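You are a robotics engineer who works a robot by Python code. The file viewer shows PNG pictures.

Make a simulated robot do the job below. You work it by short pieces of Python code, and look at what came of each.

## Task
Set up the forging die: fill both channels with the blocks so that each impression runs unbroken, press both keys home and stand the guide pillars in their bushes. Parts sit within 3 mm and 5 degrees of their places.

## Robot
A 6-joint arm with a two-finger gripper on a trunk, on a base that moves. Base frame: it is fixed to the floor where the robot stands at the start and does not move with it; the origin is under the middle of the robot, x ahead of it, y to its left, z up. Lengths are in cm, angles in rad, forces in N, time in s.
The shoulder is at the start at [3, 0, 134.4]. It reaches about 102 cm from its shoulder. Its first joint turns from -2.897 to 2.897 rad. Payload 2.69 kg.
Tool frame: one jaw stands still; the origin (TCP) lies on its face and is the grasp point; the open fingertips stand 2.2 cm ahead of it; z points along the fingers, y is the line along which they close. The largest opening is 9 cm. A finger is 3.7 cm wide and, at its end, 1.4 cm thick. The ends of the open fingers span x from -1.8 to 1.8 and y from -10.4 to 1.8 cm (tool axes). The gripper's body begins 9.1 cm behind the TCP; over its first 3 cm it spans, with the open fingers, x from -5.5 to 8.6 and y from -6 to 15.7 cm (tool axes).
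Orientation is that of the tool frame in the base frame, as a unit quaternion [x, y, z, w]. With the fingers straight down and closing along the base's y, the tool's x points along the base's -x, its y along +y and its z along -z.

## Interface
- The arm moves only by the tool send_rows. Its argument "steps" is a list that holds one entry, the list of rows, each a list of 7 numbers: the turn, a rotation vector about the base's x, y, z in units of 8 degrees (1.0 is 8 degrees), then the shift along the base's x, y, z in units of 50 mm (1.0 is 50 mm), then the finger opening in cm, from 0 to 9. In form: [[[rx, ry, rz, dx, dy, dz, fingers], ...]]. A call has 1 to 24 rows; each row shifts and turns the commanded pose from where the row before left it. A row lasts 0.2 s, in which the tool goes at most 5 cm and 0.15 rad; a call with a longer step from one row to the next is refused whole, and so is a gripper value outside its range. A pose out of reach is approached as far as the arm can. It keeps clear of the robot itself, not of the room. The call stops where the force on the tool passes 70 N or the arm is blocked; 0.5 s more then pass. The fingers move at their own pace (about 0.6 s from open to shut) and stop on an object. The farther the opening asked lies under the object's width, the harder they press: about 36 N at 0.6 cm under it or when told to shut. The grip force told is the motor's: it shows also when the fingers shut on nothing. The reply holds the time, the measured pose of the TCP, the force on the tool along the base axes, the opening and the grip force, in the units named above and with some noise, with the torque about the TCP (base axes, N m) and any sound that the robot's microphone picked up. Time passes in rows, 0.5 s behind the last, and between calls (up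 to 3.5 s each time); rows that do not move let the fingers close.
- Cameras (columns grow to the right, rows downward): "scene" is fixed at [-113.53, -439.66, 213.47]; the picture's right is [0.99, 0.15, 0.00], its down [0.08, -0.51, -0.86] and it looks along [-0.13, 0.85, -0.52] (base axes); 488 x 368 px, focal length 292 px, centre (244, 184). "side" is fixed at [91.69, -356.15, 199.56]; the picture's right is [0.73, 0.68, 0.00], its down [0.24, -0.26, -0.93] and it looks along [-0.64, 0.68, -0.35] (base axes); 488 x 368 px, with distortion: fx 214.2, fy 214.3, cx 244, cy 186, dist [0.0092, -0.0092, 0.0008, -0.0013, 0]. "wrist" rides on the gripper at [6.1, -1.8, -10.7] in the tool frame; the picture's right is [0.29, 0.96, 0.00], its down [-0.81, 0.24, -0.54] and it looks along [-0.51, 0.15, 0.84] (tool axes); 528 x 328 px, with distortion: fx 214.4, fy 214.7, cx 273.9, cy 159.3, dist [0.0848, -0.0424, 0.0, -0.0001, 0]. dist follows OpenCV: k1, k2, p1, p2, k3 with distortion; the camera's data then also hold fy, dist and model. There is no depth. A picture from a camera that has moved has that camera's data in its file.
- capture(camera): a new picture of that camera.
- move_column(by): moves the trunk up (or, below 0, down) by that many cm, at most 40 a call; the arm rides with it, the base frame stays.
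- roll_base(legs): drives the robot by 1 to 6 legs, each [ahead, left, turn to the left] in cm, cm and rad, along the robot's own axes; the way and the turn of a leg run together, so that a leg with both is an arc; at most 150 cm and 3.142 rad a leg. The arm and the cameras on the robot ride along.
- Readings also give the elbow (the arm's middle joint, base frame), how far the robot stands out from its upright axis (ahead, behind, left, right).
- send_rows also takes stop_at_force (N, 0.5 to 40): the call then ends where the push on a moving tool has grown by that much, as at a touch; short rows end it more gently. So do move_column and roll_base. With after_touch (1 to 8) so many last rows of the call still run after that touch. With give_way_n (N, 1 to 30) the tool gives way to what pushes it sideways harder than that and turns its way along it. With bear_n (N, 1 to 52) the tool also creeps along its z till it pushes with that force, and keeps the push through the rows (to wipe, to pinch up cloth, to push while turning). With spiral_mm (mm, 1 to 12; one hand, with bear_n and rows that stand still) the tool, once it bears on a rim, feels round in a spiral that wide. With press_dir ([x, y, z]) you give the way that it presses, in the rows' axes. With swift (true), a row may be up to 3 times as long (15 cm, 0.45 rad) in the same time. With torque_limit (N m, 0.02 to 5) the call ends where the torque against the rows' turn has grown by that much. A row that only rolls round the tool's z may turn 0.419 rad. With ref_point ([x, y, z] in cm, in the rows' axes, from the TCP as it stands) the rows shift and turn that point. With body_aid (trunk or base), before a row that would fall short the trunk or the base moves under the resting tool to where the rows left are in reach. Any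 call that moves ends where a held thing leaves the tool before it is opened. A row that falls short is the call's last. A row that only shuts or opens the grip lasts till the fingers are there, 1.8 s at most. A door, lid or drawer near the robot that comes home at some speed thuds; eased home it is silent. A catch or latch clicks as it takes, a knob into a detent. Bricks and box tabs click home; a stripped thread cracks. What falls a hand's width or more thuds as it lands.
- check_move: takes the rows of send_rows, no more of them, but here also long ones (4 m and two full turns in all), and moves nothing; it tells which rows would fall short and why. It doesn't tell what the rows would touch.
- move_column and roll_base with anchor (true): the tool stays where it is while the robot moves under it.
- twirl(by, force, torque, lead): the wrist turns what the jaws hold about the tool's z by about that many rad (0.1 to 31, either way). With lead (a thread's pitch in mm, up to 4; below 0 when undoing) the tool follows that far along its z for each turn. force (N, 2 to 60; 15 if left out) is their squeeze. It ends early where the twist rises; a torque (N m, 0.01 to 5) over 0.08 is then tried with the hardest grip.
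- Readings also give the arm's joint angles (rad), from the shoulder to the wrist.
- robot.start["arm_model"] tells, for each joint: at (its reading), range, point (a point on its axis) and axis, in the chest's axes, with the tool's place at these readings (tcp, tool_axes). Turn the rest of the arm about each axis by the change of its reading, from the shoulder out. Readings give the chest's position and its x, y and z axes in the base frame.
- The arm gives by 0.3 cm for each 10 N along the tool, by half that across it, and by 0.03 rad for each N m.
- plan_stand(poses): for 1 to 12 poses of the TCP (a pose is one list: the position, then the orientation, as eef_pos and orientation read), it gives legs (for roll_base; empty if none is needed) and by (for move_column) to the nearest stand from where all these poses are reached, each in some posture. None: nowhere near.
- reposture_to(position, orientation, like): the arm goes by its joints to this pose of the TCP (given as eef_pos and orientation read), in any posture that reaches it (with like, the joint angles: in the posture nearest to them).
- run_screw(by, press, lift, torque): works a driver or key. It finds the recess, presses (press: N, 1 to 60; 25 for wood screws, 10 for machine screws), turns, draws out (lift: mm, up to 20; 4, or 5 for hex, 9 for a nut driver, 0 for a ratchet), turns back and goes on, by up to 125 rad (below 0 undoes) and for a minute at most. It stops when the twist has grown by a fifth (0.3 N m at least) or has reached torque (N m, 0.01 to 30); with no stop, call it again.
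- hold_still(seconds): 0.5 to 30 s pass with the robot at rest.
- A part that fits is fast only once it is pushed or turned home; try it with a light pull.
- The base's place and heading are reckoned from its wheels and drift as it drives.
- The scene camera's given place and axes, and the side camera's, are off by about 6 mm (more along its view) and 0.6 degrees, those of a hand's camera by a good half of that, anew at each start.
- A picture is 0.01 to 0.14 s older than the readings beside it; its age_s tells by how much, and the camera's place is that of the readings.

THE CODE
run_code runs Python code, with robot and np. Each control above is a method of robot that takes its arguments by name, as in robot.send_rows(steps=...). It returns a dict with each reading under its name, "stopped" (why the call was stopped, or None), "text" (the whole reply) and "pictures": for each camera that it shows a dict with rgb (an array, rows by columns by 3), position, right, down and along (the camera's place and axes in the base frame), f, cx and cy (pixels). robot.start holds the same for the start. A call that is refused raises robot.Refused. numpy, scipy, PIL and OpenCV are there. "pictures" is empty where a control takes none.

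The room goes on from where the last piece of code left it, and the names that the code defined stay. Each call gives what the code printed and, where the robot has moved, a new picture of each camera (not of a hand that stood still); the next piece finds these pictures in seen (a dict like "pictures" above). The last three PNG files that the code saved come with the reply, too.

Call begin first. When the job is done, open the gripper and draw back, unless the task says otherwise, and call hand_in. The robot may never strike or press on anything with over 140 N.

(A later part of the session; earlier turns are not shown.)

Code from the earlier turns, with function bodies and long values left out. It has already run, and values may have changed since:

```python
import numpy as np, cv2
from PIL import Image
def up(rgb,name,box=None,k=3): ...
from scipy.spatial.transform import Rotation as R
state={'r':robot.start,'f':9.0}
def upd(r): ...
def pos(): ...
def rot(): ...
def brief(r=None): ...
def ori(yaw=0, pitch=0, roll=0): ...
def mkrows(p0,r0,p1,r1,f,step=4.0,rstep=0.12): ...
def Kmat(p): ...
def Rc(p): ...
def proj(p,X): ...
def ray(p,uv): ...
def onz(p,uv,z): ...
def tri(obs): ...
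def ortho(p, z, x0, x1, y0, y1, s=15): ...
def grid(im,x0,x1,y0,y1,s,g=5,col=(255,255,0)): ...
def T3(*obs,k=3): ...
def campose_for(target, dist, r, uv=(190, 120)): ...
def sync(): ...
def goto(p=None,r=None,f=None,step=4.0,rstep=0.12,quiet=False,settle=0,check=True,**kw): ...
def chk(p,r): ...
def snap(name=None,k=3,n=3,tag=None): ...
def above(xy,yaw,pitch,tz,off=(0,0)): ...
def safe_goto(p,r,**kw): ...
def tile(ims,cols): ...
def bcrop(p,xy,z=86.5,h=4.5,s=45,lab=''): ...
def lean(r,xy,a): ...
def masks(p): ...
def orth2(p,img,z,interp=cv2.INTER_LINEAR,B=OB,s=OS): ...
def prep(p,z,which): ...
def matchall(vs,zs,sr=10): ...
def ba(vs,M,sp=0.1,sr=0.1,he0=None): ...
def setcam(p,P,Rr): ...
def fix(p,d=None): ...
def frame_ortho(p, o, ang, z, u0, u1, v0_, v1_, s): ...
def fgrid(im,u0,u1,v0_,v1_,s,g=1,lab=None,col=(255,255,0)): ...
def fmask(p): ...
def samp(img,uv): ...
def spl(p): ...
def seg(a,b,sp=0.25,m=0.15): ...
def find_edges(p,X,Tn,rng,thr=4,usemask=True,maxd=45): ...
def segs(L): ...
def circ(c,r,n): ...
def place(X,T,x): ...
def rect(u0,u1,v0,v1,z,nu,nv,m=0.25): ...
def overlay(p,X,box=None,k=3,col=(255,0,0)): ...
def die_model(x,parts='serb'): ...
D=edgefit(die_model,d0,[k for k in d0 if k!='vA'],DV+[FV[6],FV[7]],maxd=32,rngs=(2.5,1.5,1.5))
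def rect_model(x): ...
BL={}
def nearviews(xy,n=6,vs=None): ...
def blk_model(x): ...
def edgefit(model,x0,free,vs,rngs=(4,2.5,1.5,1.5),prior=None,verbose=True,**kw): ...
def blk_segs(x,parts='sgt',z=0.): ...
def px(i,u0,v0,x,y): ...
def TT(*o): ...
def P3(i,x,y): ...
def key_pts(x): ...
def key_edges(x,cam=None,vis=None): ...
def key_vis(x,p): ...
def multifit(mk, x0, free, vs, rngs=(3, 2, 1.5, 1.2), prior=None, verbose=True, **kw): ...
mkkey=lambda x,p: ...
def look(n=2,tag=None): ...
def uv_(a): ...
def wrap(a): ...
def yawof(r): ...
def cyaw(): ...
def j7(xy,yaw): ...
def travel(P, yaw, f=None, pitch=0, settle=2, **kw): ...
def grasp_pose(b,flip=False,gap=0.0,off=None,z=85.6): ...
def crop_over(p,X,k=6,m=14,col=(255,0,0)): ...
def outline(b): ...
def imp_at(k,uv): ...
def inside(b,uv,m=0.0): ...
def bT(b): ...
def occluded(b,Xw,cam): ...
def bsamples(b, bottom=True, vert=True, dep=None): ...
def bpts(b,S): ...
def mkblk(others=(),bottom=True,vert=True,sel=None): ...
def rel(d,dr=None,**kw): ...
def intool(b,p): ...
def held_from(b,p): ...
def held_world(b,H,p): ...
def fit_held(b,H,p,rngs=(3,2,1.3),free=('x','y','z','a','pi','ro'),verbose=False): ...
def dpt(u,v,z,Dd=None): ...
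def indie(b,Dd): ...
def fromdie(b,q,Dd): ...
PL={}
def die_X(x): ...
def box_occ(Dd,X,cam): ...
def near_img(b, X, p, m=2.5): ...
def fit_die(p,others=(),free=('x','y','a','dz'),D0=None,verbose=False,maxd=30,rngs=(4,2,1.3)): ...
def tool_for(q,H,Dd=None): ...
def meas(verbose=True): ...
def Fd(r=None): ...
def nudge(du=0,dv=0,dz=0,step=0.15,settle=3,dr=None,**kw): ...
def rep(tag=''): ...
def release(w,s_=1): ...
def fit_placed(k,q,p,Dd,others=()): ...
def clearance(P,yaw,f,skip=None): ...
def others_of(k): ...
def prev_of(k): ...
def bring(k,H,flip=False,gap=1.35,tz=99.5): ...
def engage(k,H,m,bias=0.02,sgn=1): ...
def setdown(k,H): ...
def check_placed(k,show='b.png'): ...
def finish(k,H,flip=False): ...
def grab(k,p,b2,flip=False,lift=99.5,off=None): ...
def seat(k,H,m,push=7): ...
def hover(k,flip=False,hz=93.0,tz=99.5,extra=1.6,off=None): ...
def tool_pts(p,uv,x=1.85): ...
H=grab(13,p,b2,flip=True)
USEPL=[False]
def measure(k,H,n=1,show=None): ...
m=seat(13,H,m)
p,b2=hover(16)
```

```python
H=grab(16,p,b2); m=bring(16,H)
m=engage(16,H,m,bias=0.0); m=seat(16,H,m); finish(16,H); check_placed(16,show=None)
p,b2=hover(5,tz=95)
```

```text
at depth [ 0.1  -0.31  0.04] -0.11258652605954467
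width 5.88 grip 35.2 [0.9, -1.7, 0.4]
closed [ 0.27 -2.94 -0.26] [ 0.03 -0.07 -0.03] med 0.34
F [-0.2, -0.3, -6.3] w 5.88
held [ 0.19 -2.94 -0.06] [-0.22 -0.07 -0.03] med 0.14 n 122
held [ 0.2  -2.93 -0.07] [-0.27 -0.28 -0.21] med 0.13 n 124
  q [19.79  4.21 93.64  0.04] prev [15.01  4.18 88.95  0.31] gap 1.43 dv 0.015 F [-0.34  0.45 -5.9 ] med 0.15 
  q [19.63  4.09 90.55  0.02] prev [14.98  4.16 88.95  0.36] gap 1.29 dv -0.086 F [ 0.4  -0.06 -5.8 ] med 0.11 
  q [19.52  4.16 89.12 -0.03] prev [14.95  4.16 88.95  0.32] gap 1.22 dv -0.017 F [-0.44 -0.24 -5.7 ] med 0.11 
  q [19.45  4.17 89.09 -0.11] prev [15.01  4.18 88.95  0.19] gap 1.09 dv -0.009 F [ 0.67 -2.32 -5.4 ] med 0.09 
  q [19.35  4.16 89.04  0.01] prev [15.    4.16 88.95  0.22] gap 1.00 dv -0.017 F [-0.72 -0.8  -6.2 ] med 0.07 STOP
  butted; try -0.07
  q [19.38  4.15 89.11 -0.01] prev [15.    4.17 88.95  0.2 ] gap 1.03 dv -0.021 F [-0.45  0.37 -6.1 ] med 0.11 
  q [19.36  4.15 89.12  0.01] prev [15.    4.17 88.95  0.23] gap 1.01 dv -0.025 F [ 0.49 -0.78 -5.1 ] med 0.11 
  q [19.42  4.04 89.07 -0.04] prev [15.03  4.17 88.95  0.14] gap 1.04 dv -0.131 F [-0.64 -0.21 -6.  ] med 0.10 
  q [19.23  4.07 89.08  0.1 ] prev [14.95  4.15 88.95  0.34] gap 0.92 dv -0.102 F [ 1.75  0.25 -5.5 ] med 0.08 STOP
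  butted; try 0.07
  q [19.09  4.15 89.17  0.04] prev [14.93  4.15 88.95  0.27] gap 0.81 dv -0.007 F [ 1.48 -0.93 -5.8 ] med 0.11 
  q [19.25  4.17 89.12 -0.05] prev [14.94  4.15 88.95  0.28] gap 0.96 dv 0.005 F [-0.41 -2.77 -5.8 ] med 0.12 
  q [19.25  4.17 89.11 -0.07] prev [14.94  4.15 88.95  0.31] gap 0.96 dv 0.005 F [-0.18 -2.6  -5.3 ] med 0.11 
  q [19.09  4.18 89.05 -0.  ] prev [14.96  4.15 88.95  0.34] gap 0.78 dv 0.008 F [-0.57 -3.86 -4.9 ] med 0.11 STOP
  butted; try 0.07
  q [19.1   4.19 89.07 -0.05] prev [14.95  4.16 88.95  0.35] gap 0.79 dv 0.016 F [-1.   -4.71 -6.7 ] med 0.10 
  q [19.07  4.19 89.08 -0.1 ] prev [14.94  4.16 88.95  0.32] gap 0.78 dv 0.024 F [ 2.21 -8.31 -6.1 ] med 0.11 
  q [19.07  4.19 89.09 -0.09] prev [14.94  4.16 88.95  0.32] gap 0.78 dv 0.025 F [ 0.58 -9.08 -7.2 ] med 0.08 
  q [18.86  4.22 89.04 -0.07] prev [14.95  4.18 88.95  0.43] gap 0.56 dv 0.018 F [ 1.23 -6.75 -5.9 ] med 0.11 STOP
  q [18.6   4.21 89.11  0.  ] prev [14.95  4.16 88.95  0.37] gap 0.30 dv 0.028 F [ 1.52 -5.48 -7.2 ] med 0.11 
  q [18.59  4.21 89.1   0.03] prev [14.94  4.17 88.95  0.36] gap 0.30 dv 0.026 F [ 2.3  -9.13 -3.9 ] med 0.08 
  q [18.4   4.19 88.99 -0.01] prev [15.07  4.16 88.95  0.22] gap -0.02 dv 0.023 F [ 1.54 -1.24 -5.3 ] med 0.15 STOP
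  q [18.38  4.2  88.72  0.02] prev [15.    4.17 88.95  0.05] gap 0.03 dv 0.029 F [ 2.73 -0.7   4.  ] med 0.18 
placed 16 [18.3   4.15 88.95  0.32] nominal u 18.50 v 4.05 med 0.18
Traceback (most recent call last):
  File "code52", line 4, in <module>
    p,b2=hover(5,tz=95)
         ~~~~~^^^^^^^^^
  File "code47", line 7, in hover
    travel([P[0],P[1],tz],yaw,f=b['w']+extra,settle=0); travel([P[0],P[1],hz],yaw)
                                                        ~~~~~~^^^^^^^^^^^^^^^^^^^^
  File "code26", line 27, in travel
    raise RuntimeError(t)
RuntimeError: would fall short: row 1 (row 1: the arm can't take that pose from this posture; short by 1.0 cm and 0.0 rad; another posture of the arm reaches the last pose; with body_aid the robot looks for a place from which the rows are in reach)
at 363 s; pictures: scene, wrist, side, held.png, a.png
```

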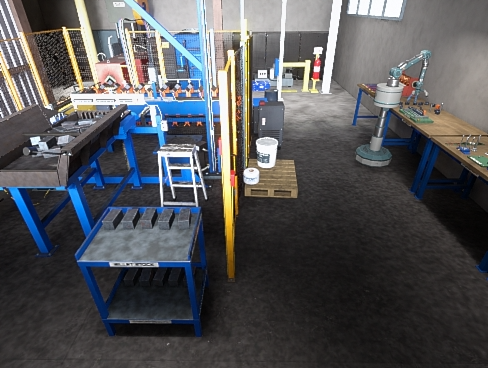

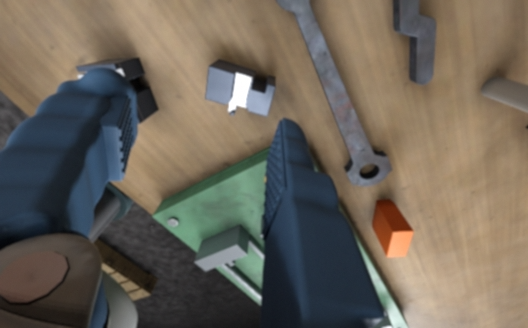

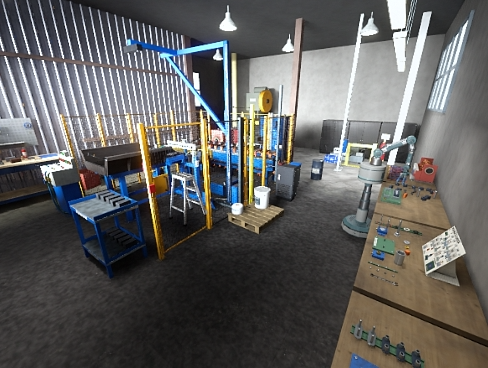

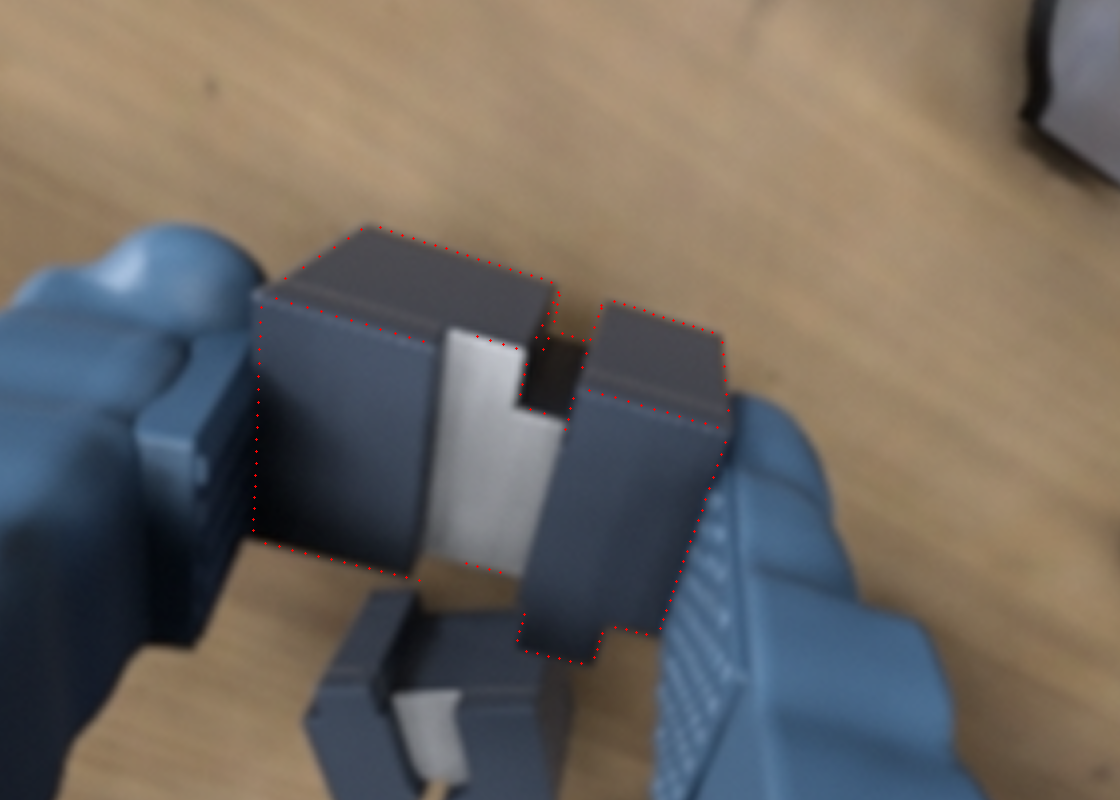

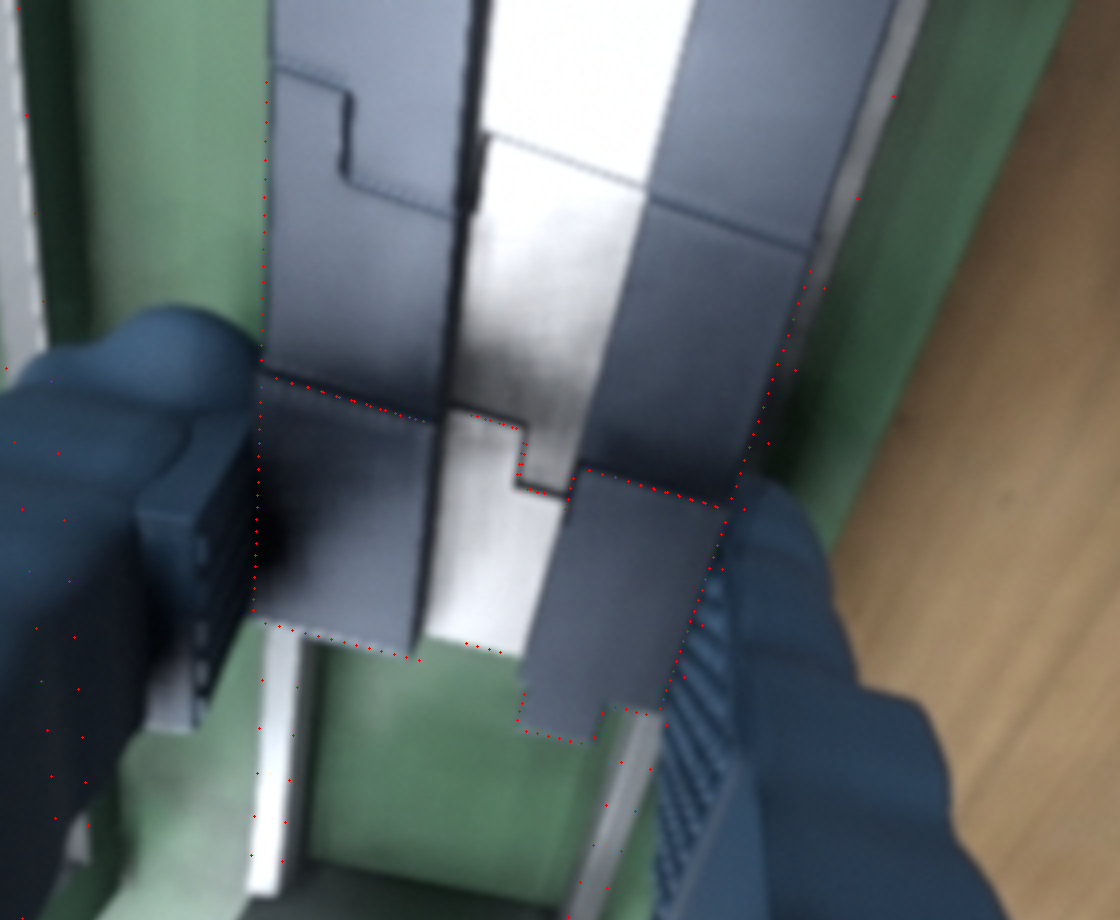

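```python
print(state['r']['text'])
print(state['cp'],np.degrees(state['cr'].as_euler('ZYX')), np.degrees((state['cr']*ori(cyaw()).inv()).as_rotvec()))
for dz in(-1,-2,-4,-9): print(dz,chk(state['cp']+[0,0,dz],state['cr'])['text'])
```

```text
time: 362.5
eef_pos: [60.11, 12.33, 94.9]
orientation: [0.9, 0.436, -0.002, -0.001]
ft_force: [-1.0, -0.3, 0.5]
wrist_torque: [0.02, 0.05, 0.02]
width: 7.44
grip_force: 0.0
joint angles: [-0.222, 0.906, 0.0, 2.234, 0.335, 0.003, 2.124]
elbow: [55.84, 11.2, 156.38]
joints allow a turn about the tool's z of: [2.269, -6.283]
trunk travel left (down, up): [-41.3, 12.7]
robot x, y, heading: [19.61, 3.83, -0.005]
stands out: [54.3, 27.0, 27.0, 27.0]
chest position: [19.69, 3.94, 134.36]
chest axes: [[1.0, -0.0023, -0.003], [0.0023, 1.0, -0.0009], [0.003, 0.0008, 1.0]]
[59.99 12.06 95.  ] [ 52.02   0.   180.  ] [0. 0. 0.]
-1 every row is in reach
-2 would fall short: row 1 (row 1: the arm can't take that pose from this posture; short by 1.0 cm and 0.0 rad; another posture of the arm reaches the last pose; with body_aid the robot looks for a place from which the rows are in reach)
-4 would fall short: row 1 (row 1: the arm can't take that pose from this posture; short by 3.0 cm and 0.0 rad; another posture of the arm reaches the last pose; with body_aid the robot looks for a place from which the rows are in reach)
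-9 would fall short: row 1 (row 1: the arm can't take that pose from this posture; short by 6.8 cm and 0.017 rad; another posture of the arm reaches the last pose; with body_aid the robot looks for a place from which the rows are in reach)
at 363 s; pictures: scene, wrist, side
```

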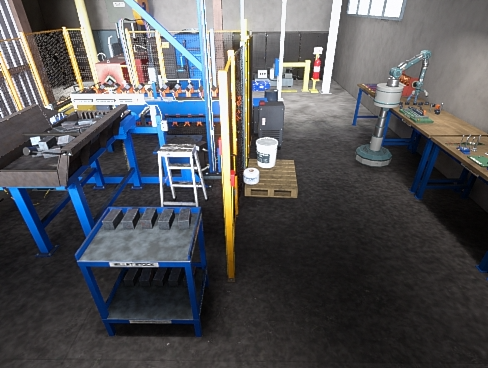

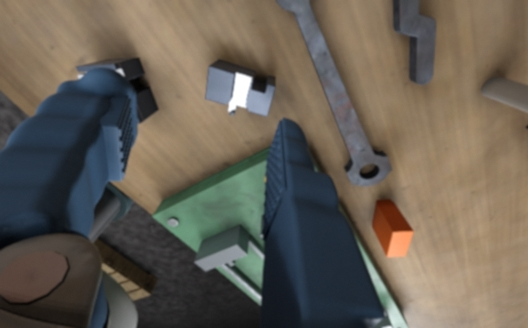

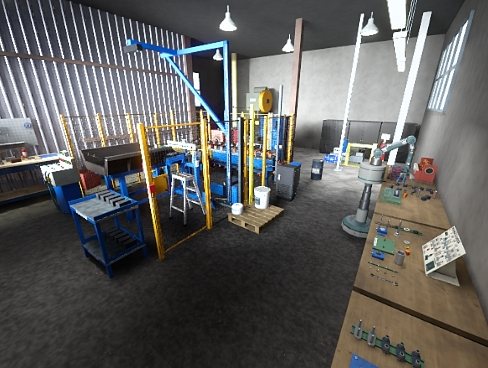

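```python
P0=state['cp'].copy(); y0=cyaw()
travel(P0+[4,1,4],y0); print(state['r']['joint angles'])
for tgt in (P0+[0,0,-2],P0+[-2,-.5,-1]):
    print(chk(tgt,state['cr'])['text'])
travel(P0+[0,0,-2.5],y0); print(state['r']['joint angles'])
print(chk(state['cp']+[0,0,-7],state['cr'])['text'])
def hover_fit(k,flip=False):
    b=BL[k]; p=look(); mk=mkblk(others_of(k)); b2=multifit(mk,b,['x','y','a'],[p],rngs=(4,2,1.5),verbose=False)
    print('hover fit',np.array([b2['x']-b['x'],b2['y']-b['y'],b2['a']-b['a']]),'med %.2f n %d'%(b2['_med'],b2['_n']))
    return p,b2
p,b2=hover_fit(5)
```

```text
[-0.216, 0.819, 0.0, 2.152, 0.028, 0.171, 2.424]
every row is in reach
every row is in reach
[-0.218, 0.972, 0.0, 2.206, 0.005, -0.038, 2.447]
every row is in reach
hover fit [-0.09  0.01  0.55] med 0.30 n 147
at 365 s; pictures: scene, wrist, side
```

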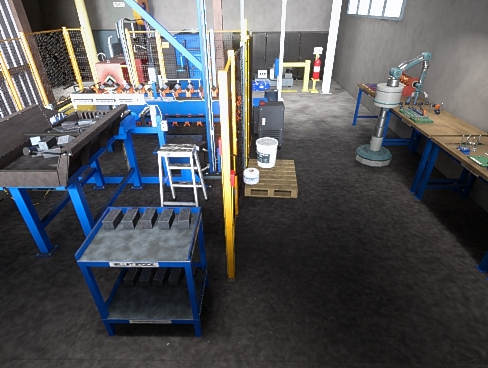

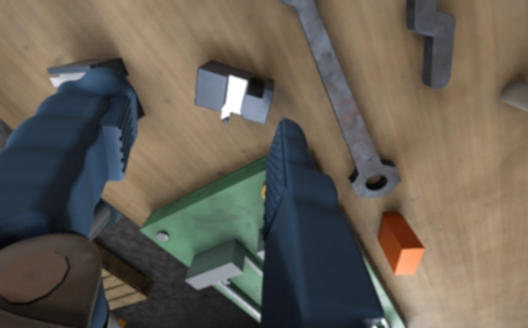

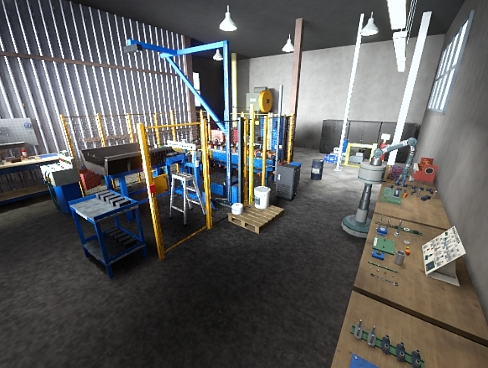

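```python
VB=0.035
def engage(k,H,m,bias=0.0):
    vc=D['v'+BL[k]['c']]+VB
    def want(m,o=0): return np.clip(m['q'][1]-m['dv']+bias,vc-.03,vc+.03)+o-m['q'][1]
    if m['gap']>1.0:
        nudge(0.95-m['gap'],0.8*want(m),stop_at_force=8,settle=2); m=measure(k,H)
    for it in range(2):
        if abs(want(m))<0.05: break
        nudge(0,np.clip(want(m),-.15,.15)*0.8,settle=2); m=measure(k,H)
    offs=[.08,-.08,.12,-.12,.0,.16,-.16]; nb=0
    for it in range(14):
        F=Fd(); dv=np.clip(F[1]*0.012,-.06,.06) if abs(F[1])>2 and nb==0 else 0
        r=nudge(-max(0.2,min(0.45,m['gap']-0.4)),dv,step=.12,stop_at_force=8,settle=2); m=measure(k,H)
        if m['gap']<0.58: return m
        if not r['stopped'] or m['gap']>0.92: continue
        if nb>=len(offs): break
        if nb==0 and m['dv']>0: offs=[-o for o in offs]
        o=offs[nb]; nb+=1; print('  butted; try',o)
        for it2 in range(2):
            nudge(0.03 if (it2==0 and Fd()[0]>3) else 0,np.clip(want(m,o),-.15,.15),settle=2); m=measure(k,H)
            if abs(want(m,o))<0.04 or m['gap']<0.62 or abs(Fd()[1])>3: break
    raise RuntimeError('not engaged')
def bring(k,H,flip=False,gap=1.35,tz=99.5,go=True):
    b=BL[k]; j=prev_of(k); u0=(PL[j][0]+BL[j]['l']/2 if j else 0)+b['l']/2; v0=D['v'+b['c']]+VB
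    P,r=tool_for([u0+gap,v0,93.6,0],H); yaw=yawof(r)
    if go: travel([P[0],P[1],tz],yaw,settle=0); travel(P,yaw)
    m=measure(k,H); q=m['q']
    nudge(u0+gap-q[0],v0-q[1],90.6-q[2],step=1.2,dr=R.from_euler('z',-q[3],degrees=True),settle=1,stop_at_force=5); assert not state['r']['stopped']
    m=measure(k,H); q=m['q']
    nudge(0,(v0-q[1])*0.8,89.2-q[2],step=.5,settle=2,stop_at_force=6)
    m=measure(k,H,show='a.png')
    for it in range(3):
        if m['q'][2]<89.35: break
        nudge(0,(v0-m['q'][1])*0.8,settle=1); nudge(0,0,89.2-m['q'][2],step=.3,settle=2,stop_at_force=6); m=measure(k,H,show='a.png')
    assert m['q'][2]<89.4
    return m
H=grab(5,p,b2,lift=97.5); print(state['r']['joint angles']); m=bring(5,H,tz=97.5)
m=engage(5,H,m); m=seat(5,H,m); finish(5,H); check_placed(5)
```

```text
at depth [-0.47  0.06 -0.11] -0.7803382797359291
width 5.88 grip 35.5 [-1.6, -0.5, 1.2]
closed [ 0.69 -2.93 -0.41] [-0.21 -0.03  0.46] med 0.20
F [-0.5, 0.3, -5.0] w 5.88
held [ 0.69 -2.93 -0.42] [-0.05 -0.03  0.46] med 0.15 n 121
held [ 0.7  -2.93 -0.43] [-0.07 -0.17  0.26] med 0.15 n 123
[-0.222, 0.836, 0.0, 2.274, 0.042, 0.03, 2.403]
  q [22.65  4.16 93.45 -0.13] prev [18.27  4.18 88.95  0.23] gap 1.19 dv -0.024 F [-0.3   0.04 -4.7 ] med 0.13 
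  q [22.92  4.26 90.54 -0.13] prev [18.26  4.16 88.95  0.28] gap 1.47 dv 0.089 F [-1.19  0.17 -5.1 ] med 0.15 
  q [22.97  4.04 89.31 -0.07] prev [18.25  4.14 88.95  0.34] gap 1.54 dv -0.112 F [-0.55  0.38 -3.7 ] med 0.18 
  q [22.45  4.05 89.35 -0.13] prev [18.26  4.15 88.95  0.39] gap 1.01 dv -0.114 F [ 0.33  0.86 -5.3 ] med 0.12 
  q [22.34  4.15 89.26 -0.07] prev [18.24  4.16 88.95  0.36] gap 0.91 dv -0.018 F [-0.3  -0.66 -4.7 ] med 0.14 
  q [22.06  4.13 89.29 -0.17] prev [18.26  4.16 88.95  0.22] gap 0.61 dv -0.036 F [-0.44 -0.24 -4.1 ] med 0.15 
  q [21.83  4.18 89.31 -0.11] prev [18.25  4.16 88.95  0.29] gap 0.40 dv 0.004 F [ 1.27 -1.   -5.  ] med 0.11 
  q [21.63  4.17 89.19 -0.18] prev [18.26  4.17 88.95  0.14] gap 0.19 dv 0.001 F [-0.72  0.61 -4.  ] med 0.13 
  q [21.64  4.19 89.14 -0.09] prev [18.26  4.16 88.95  0.26] gap 0.19 dv 0.014 F [-0.2 -2.7 -4.4] med 0.12 
  q [21.45  4.17 89.16  0.02] prev [18.3   4.15 88.95 -0.04] gap -0.04 dv 0.018 F [ 0.01  0.1  -5.3 ] med 0.10 STOP
  q [21.47  4.17 88.89 -0.07] prev [18.23  4.17 88.95 -0.14] gap 0.06 dv 0.011 F [ 0.28 -1.56 -5.  ] med 0.16 STOP
placed 5 [21.47  4.13 88.95  0.26] nominal u 21.68 v 4.05 med 0.14
at 398 s; pictures: scene, wrist, side, held.png, a.png, b.png
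```

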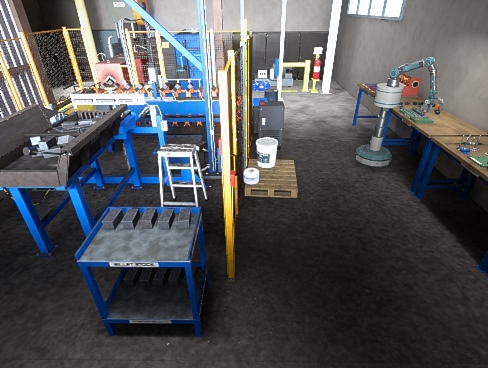

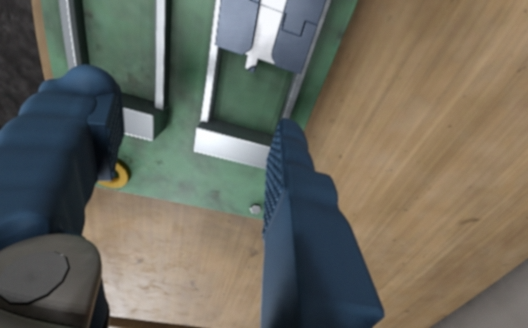

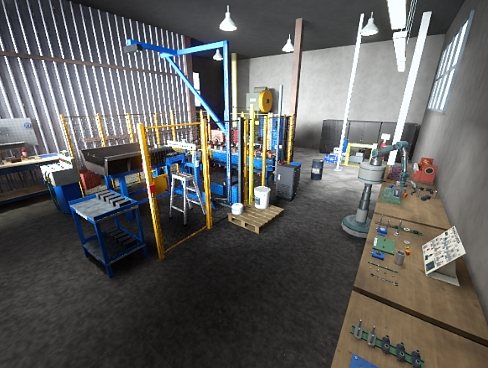

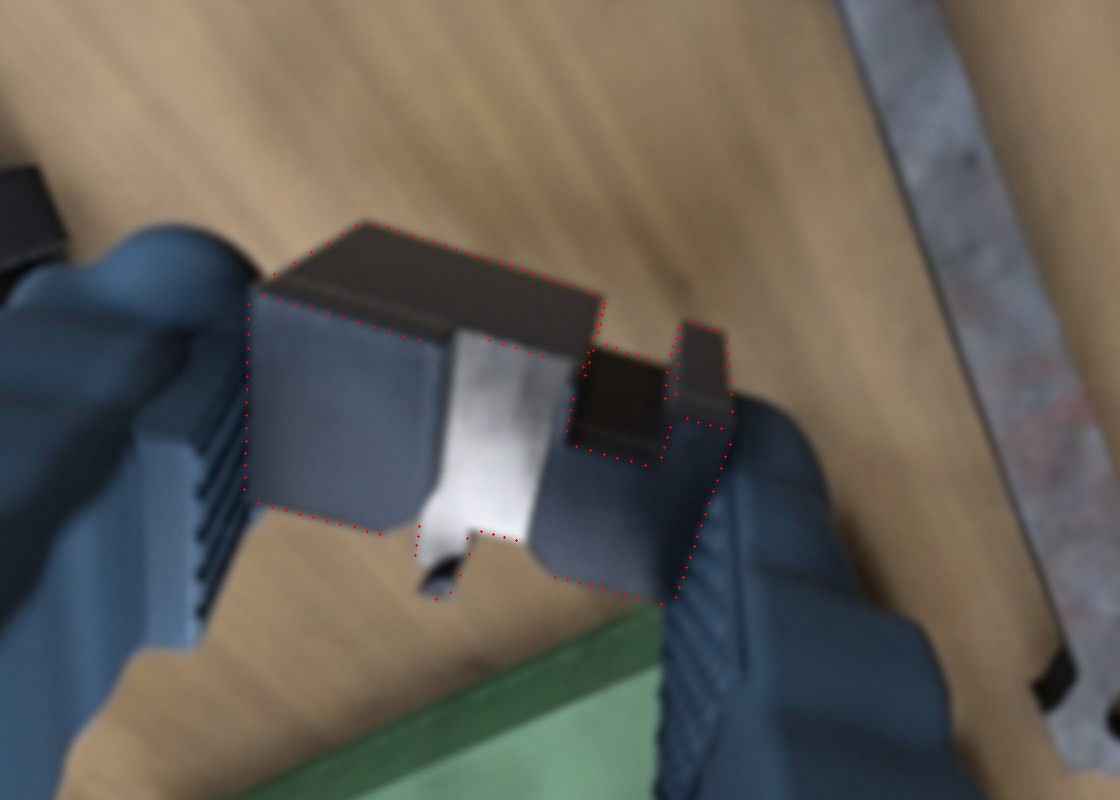

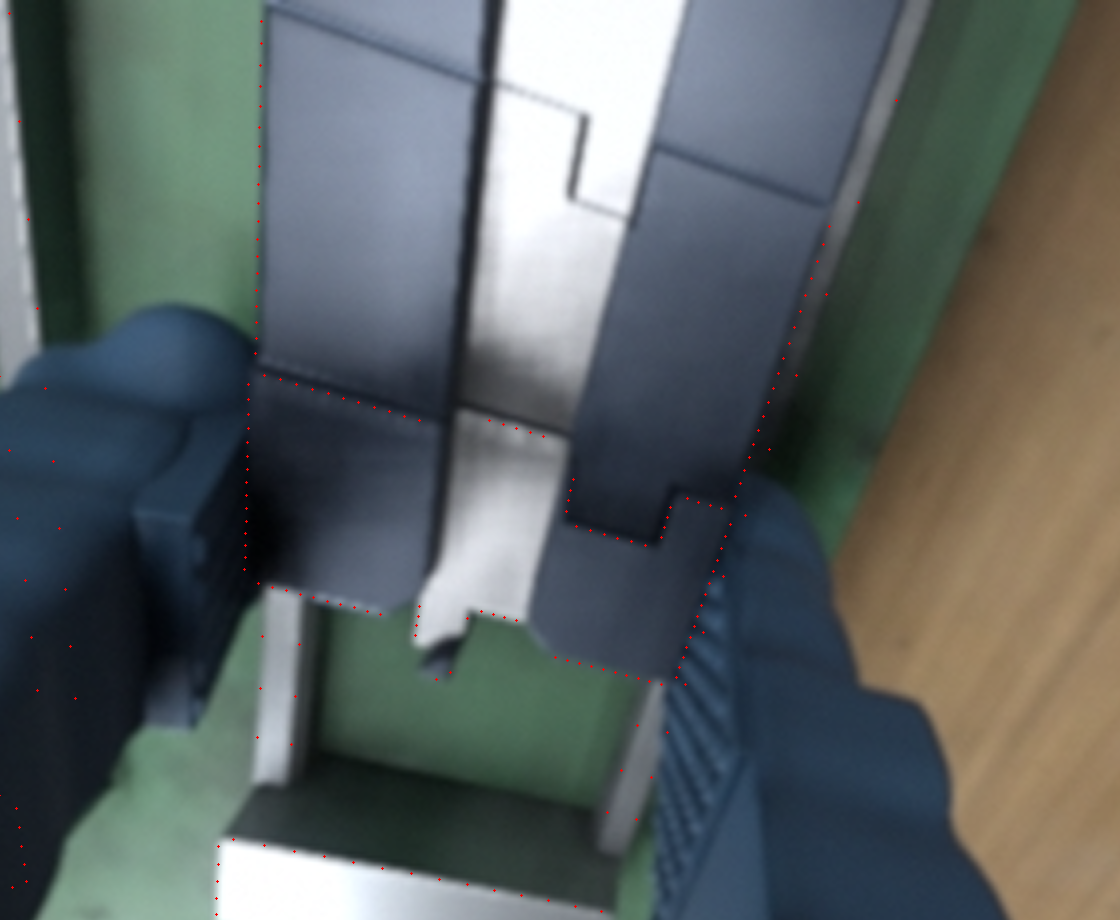

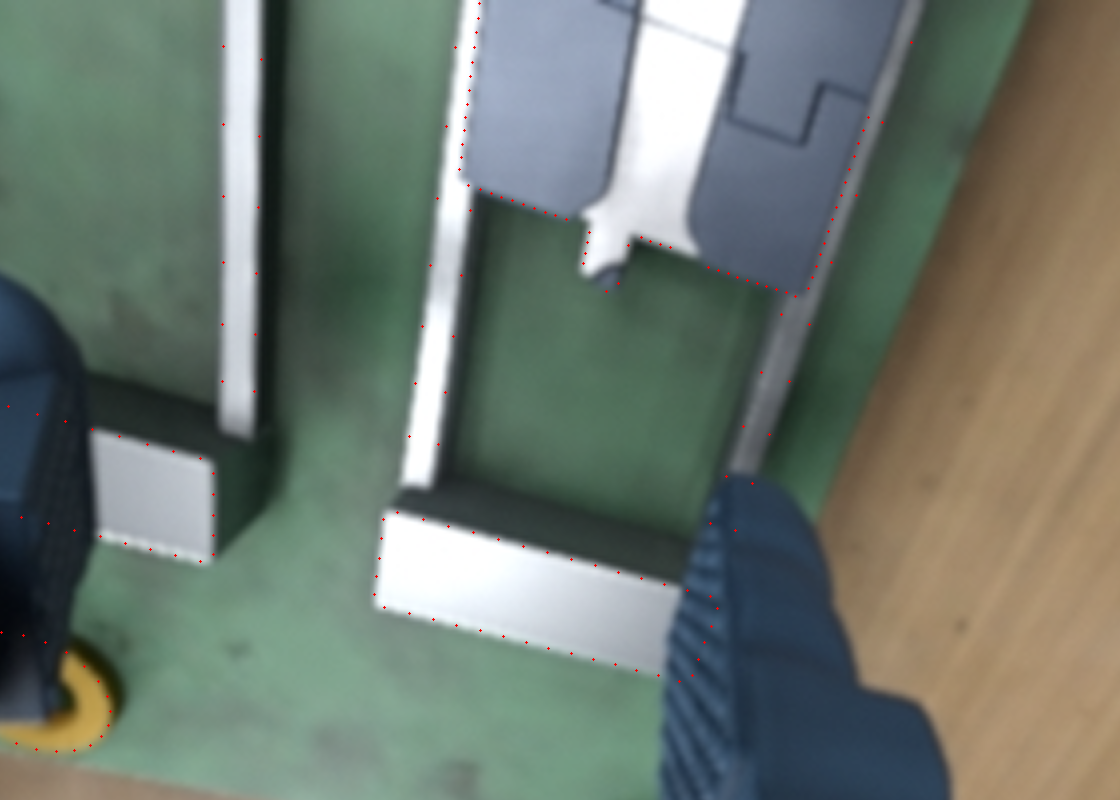

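```python
sc=dict(robot.start['pictures']['scene'])
nW=np.array([np.cos(np.radians(8.4)),np.sin(np.radians(8.4)),0]); w0=nW@[107.6,-0.75,0]; print(w0)
ims=[robot.capture(camera='scene')['pictures']['scene']['rgb'].astype(float) for i in range(6)]
sc['rgb']=(255*(np.mean(ims,0)/255)**0.6).astype(np.uint8)
tW=np.array([-nW[1],nW[0],0])
X=np.array([nW*(w0+d)+tW*s_+[0,0,0] for d in(0,) for s_ in np.arange(-200,600,25)]+[nW*(w0+d)+tW*s_+[0,0,82] for d in(0,) for s_ in np.arange(-200,200,25)])
Image.fromarray(overlay(sc,X,(310,40,488,220),7)).save('a.png')
```

```text
106.33614075539573
at 398 s; pictures: a.png
```

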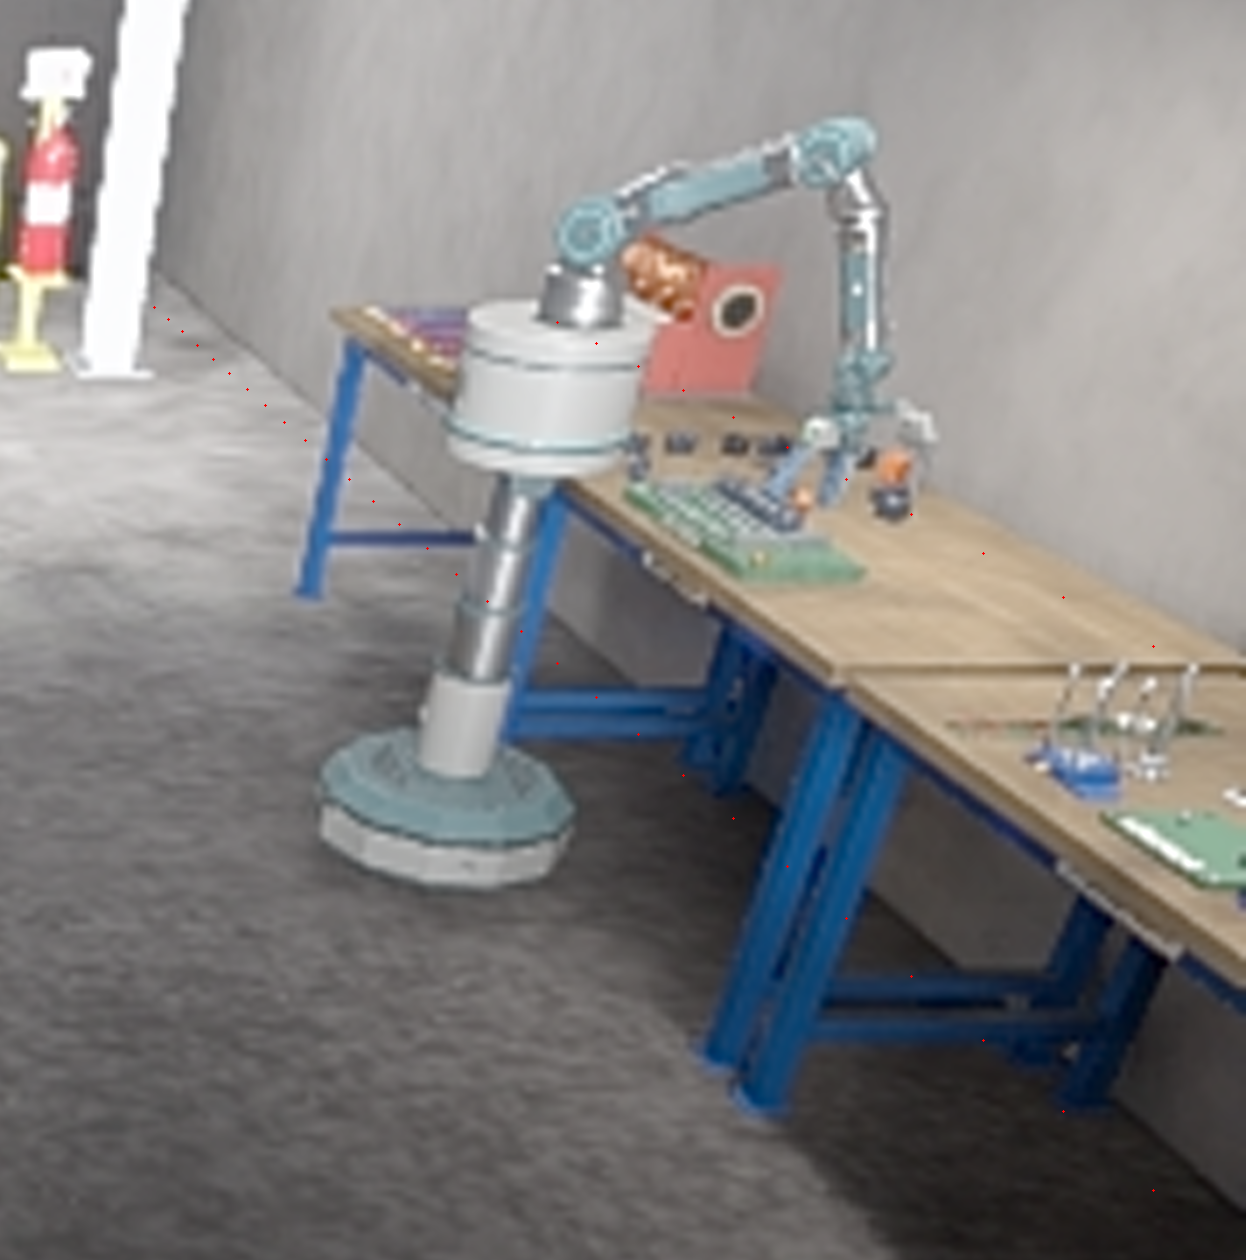

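```python
p,b2=hover(15); print(state['r']['joint angles'])
```

```text
hover fit [-0.07  0.01 -0.18] med 0.16 n 146 [(2.3, 'wall'), (3.4, 'P1'), (5.5, 14)]
[0.131, 1.278, 0.0, 1.129, 0.003, 0.735, 2.269]
at 402 s; pictures: scene, wrist, side, hover.png
```

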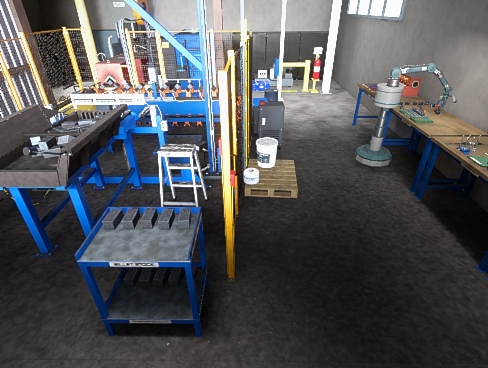

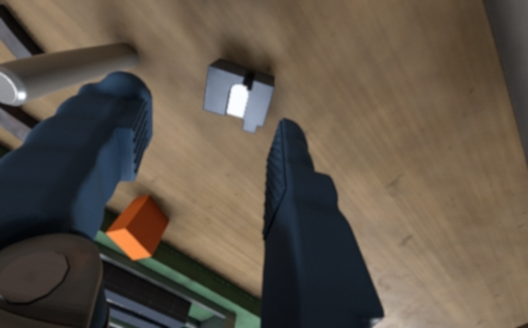

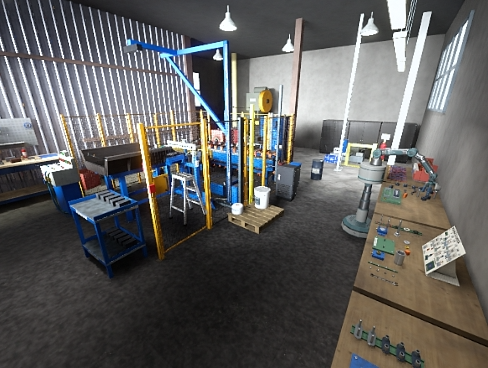

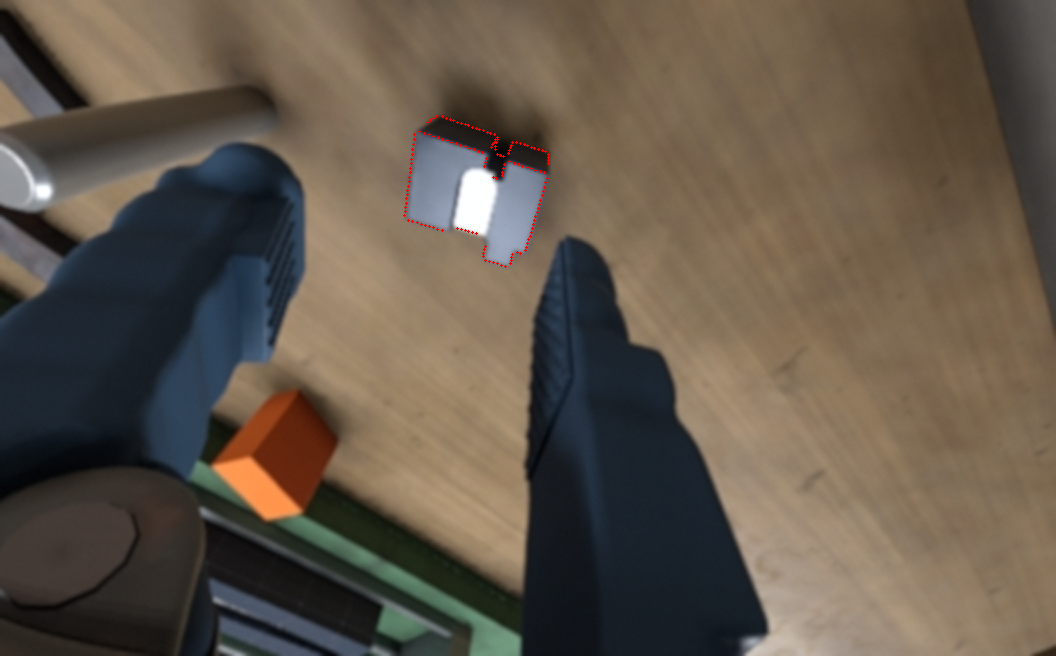

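```python
H=grab(15,p,b2); m=bring(15,H); print(state['r']['joint angles'])
```

```text
at depth [-0.12  0.23 -0.07] 0.2485753756684801
width 5.19 grip 32.2 [-1.4, 0.7, 0.2]
closed [ 0.49 -2.64 -0.34] [ 0.15  0.16 -0.17] med 0.15
F [0.1, 0.2, -4.6] w 5.19
held [ 0.47 -2.64 -0.3 ] [ 0.05  0.16 -0.17] med 0.17 n 112
held [ 0.47 -2.65 -0.31] [0.25 0.26 0.46] med 0.12 n 113
  q [ 3.01 -6.14 93.81  0.04] prev None gap 1.23 dv 0.195 F [ 0.08 -0.11 -5.6 ] med 0.25 
  q [ 3.25 -6.57 90.4   0.05] prev None gap 1.46 dv -0.233 F [-0.28  0.14 -5.8 ] med 0.35 
  q [ 3.34 -6.31 89.26  0.07] prev None gap 1.56 dv 0.024 F [-0.04  0.41 -5.9 ] med 0.28 
[0.403, 1.089, 0.0, 2.377, -0.01, -0.328, 1.031]
at 418 s; pictures: scene, wrist, side, held.png, a.png
```

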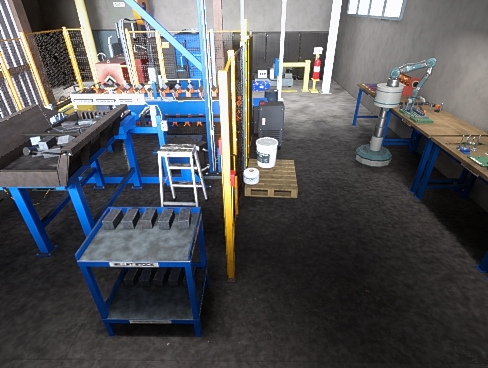

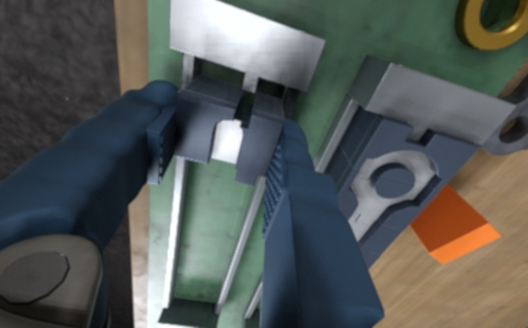

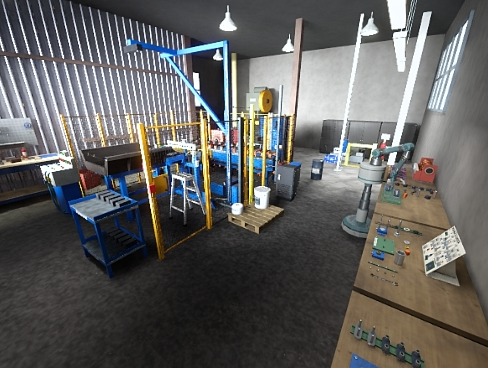

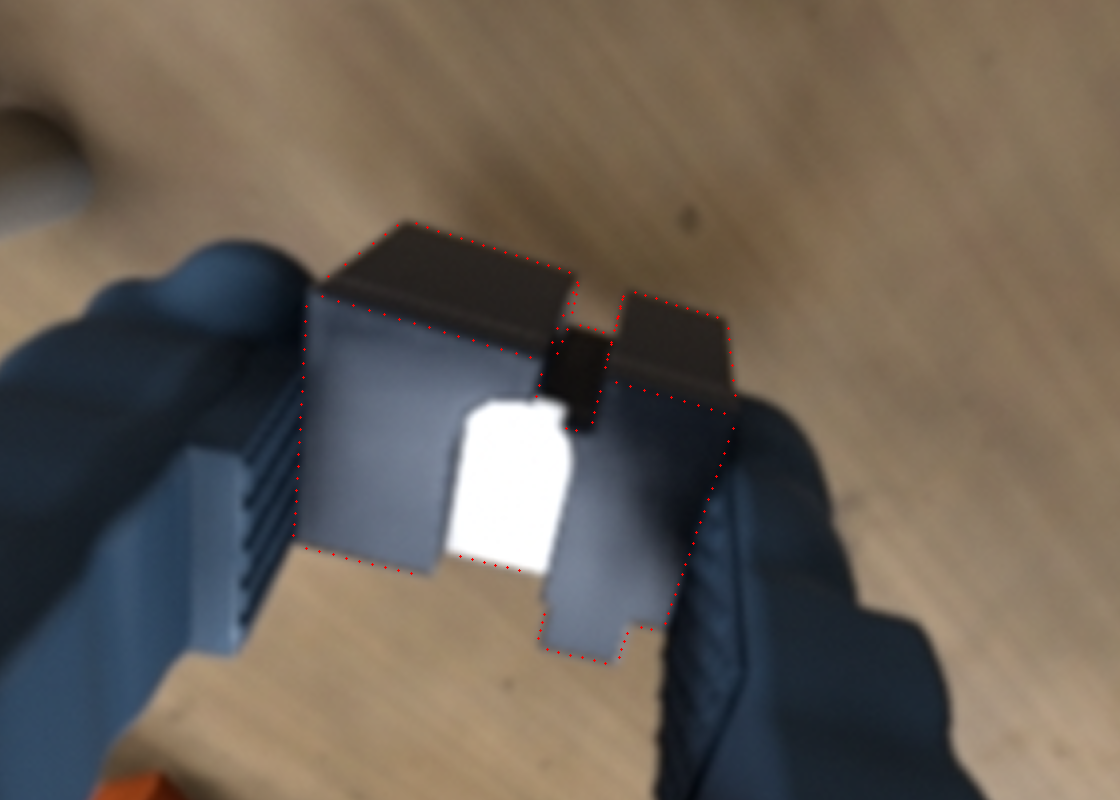

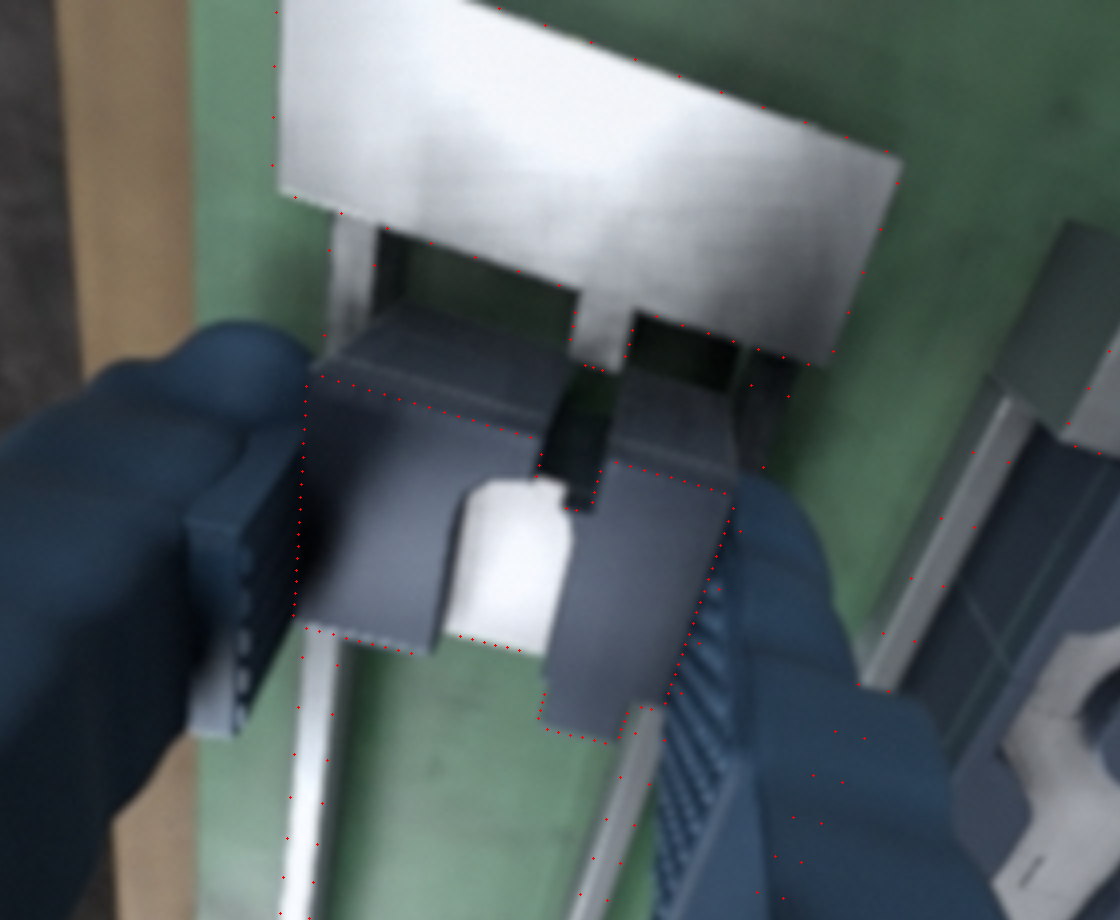

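```python
m=engage(15,H,m,bias=0.03); m=seat(15,H,m); finish(15,H); check_placed(15)
P,yaw=grasp_pose(BL[8],gap=.4); print(P,yaw,wrap(j7(P,yaw)))
```

```text
q [ 2.63 -6.4  89.23  0.02] prev None gap 0.85 dv -0.056 F [ 0.66 -0.3  -5.6 ] med 0.35 
  q [ 2.63 -6.38 89.21 -0.02] prev None gap 0.85 dv -0.044 F [ 0.33  0.86 -5.9 ] med 0.32 
  q [ 2.63 -6.3  89.28  0.03] prev None gap 0.84 dv 0.042 F [ 0.23  0.17 -6.2 ] med 0.32 
  q [ 2.18 -6.32 89.25  0.08] prev None gap 0.40 dv 0.020 F [-0.77  0.92 -5.1 ] med 0.31 
  q [ 2.06 -6.3  89.27 -0.01] prev None gap 0.27 dv 0.041 F [ 0.2   0.68 -6.4 ] med 0.23 
  q [ 2.06 -6.32 88.99 -0.  ] prev None gap 0.27 dv 0.019 F [ 0.22  0.78 -6.  ] med 0.25 
  q [ 1.81 -6.28 88.96 -0.03] prev None gap 0.02 dv 0.058 F [ 0.93 -1.25 -6.3 ] med 0.15 STOP
  q [ 1.81 -6.29 88.83 -0.03] prev None gap 0.02 dv 0.054 F [ 0.44  0.24 -5.3 ] med 0.15 STOP
placed 15 [ 1.77 -6.33 88.95  0.54] nominal u 1.79 v -6.37 med 0.16
[73.1  36.97 85.6 ] -160.28314752388323 -166.4083711593264
at 434 s; pictures: scene, wrist, side, a.png, b.png
```

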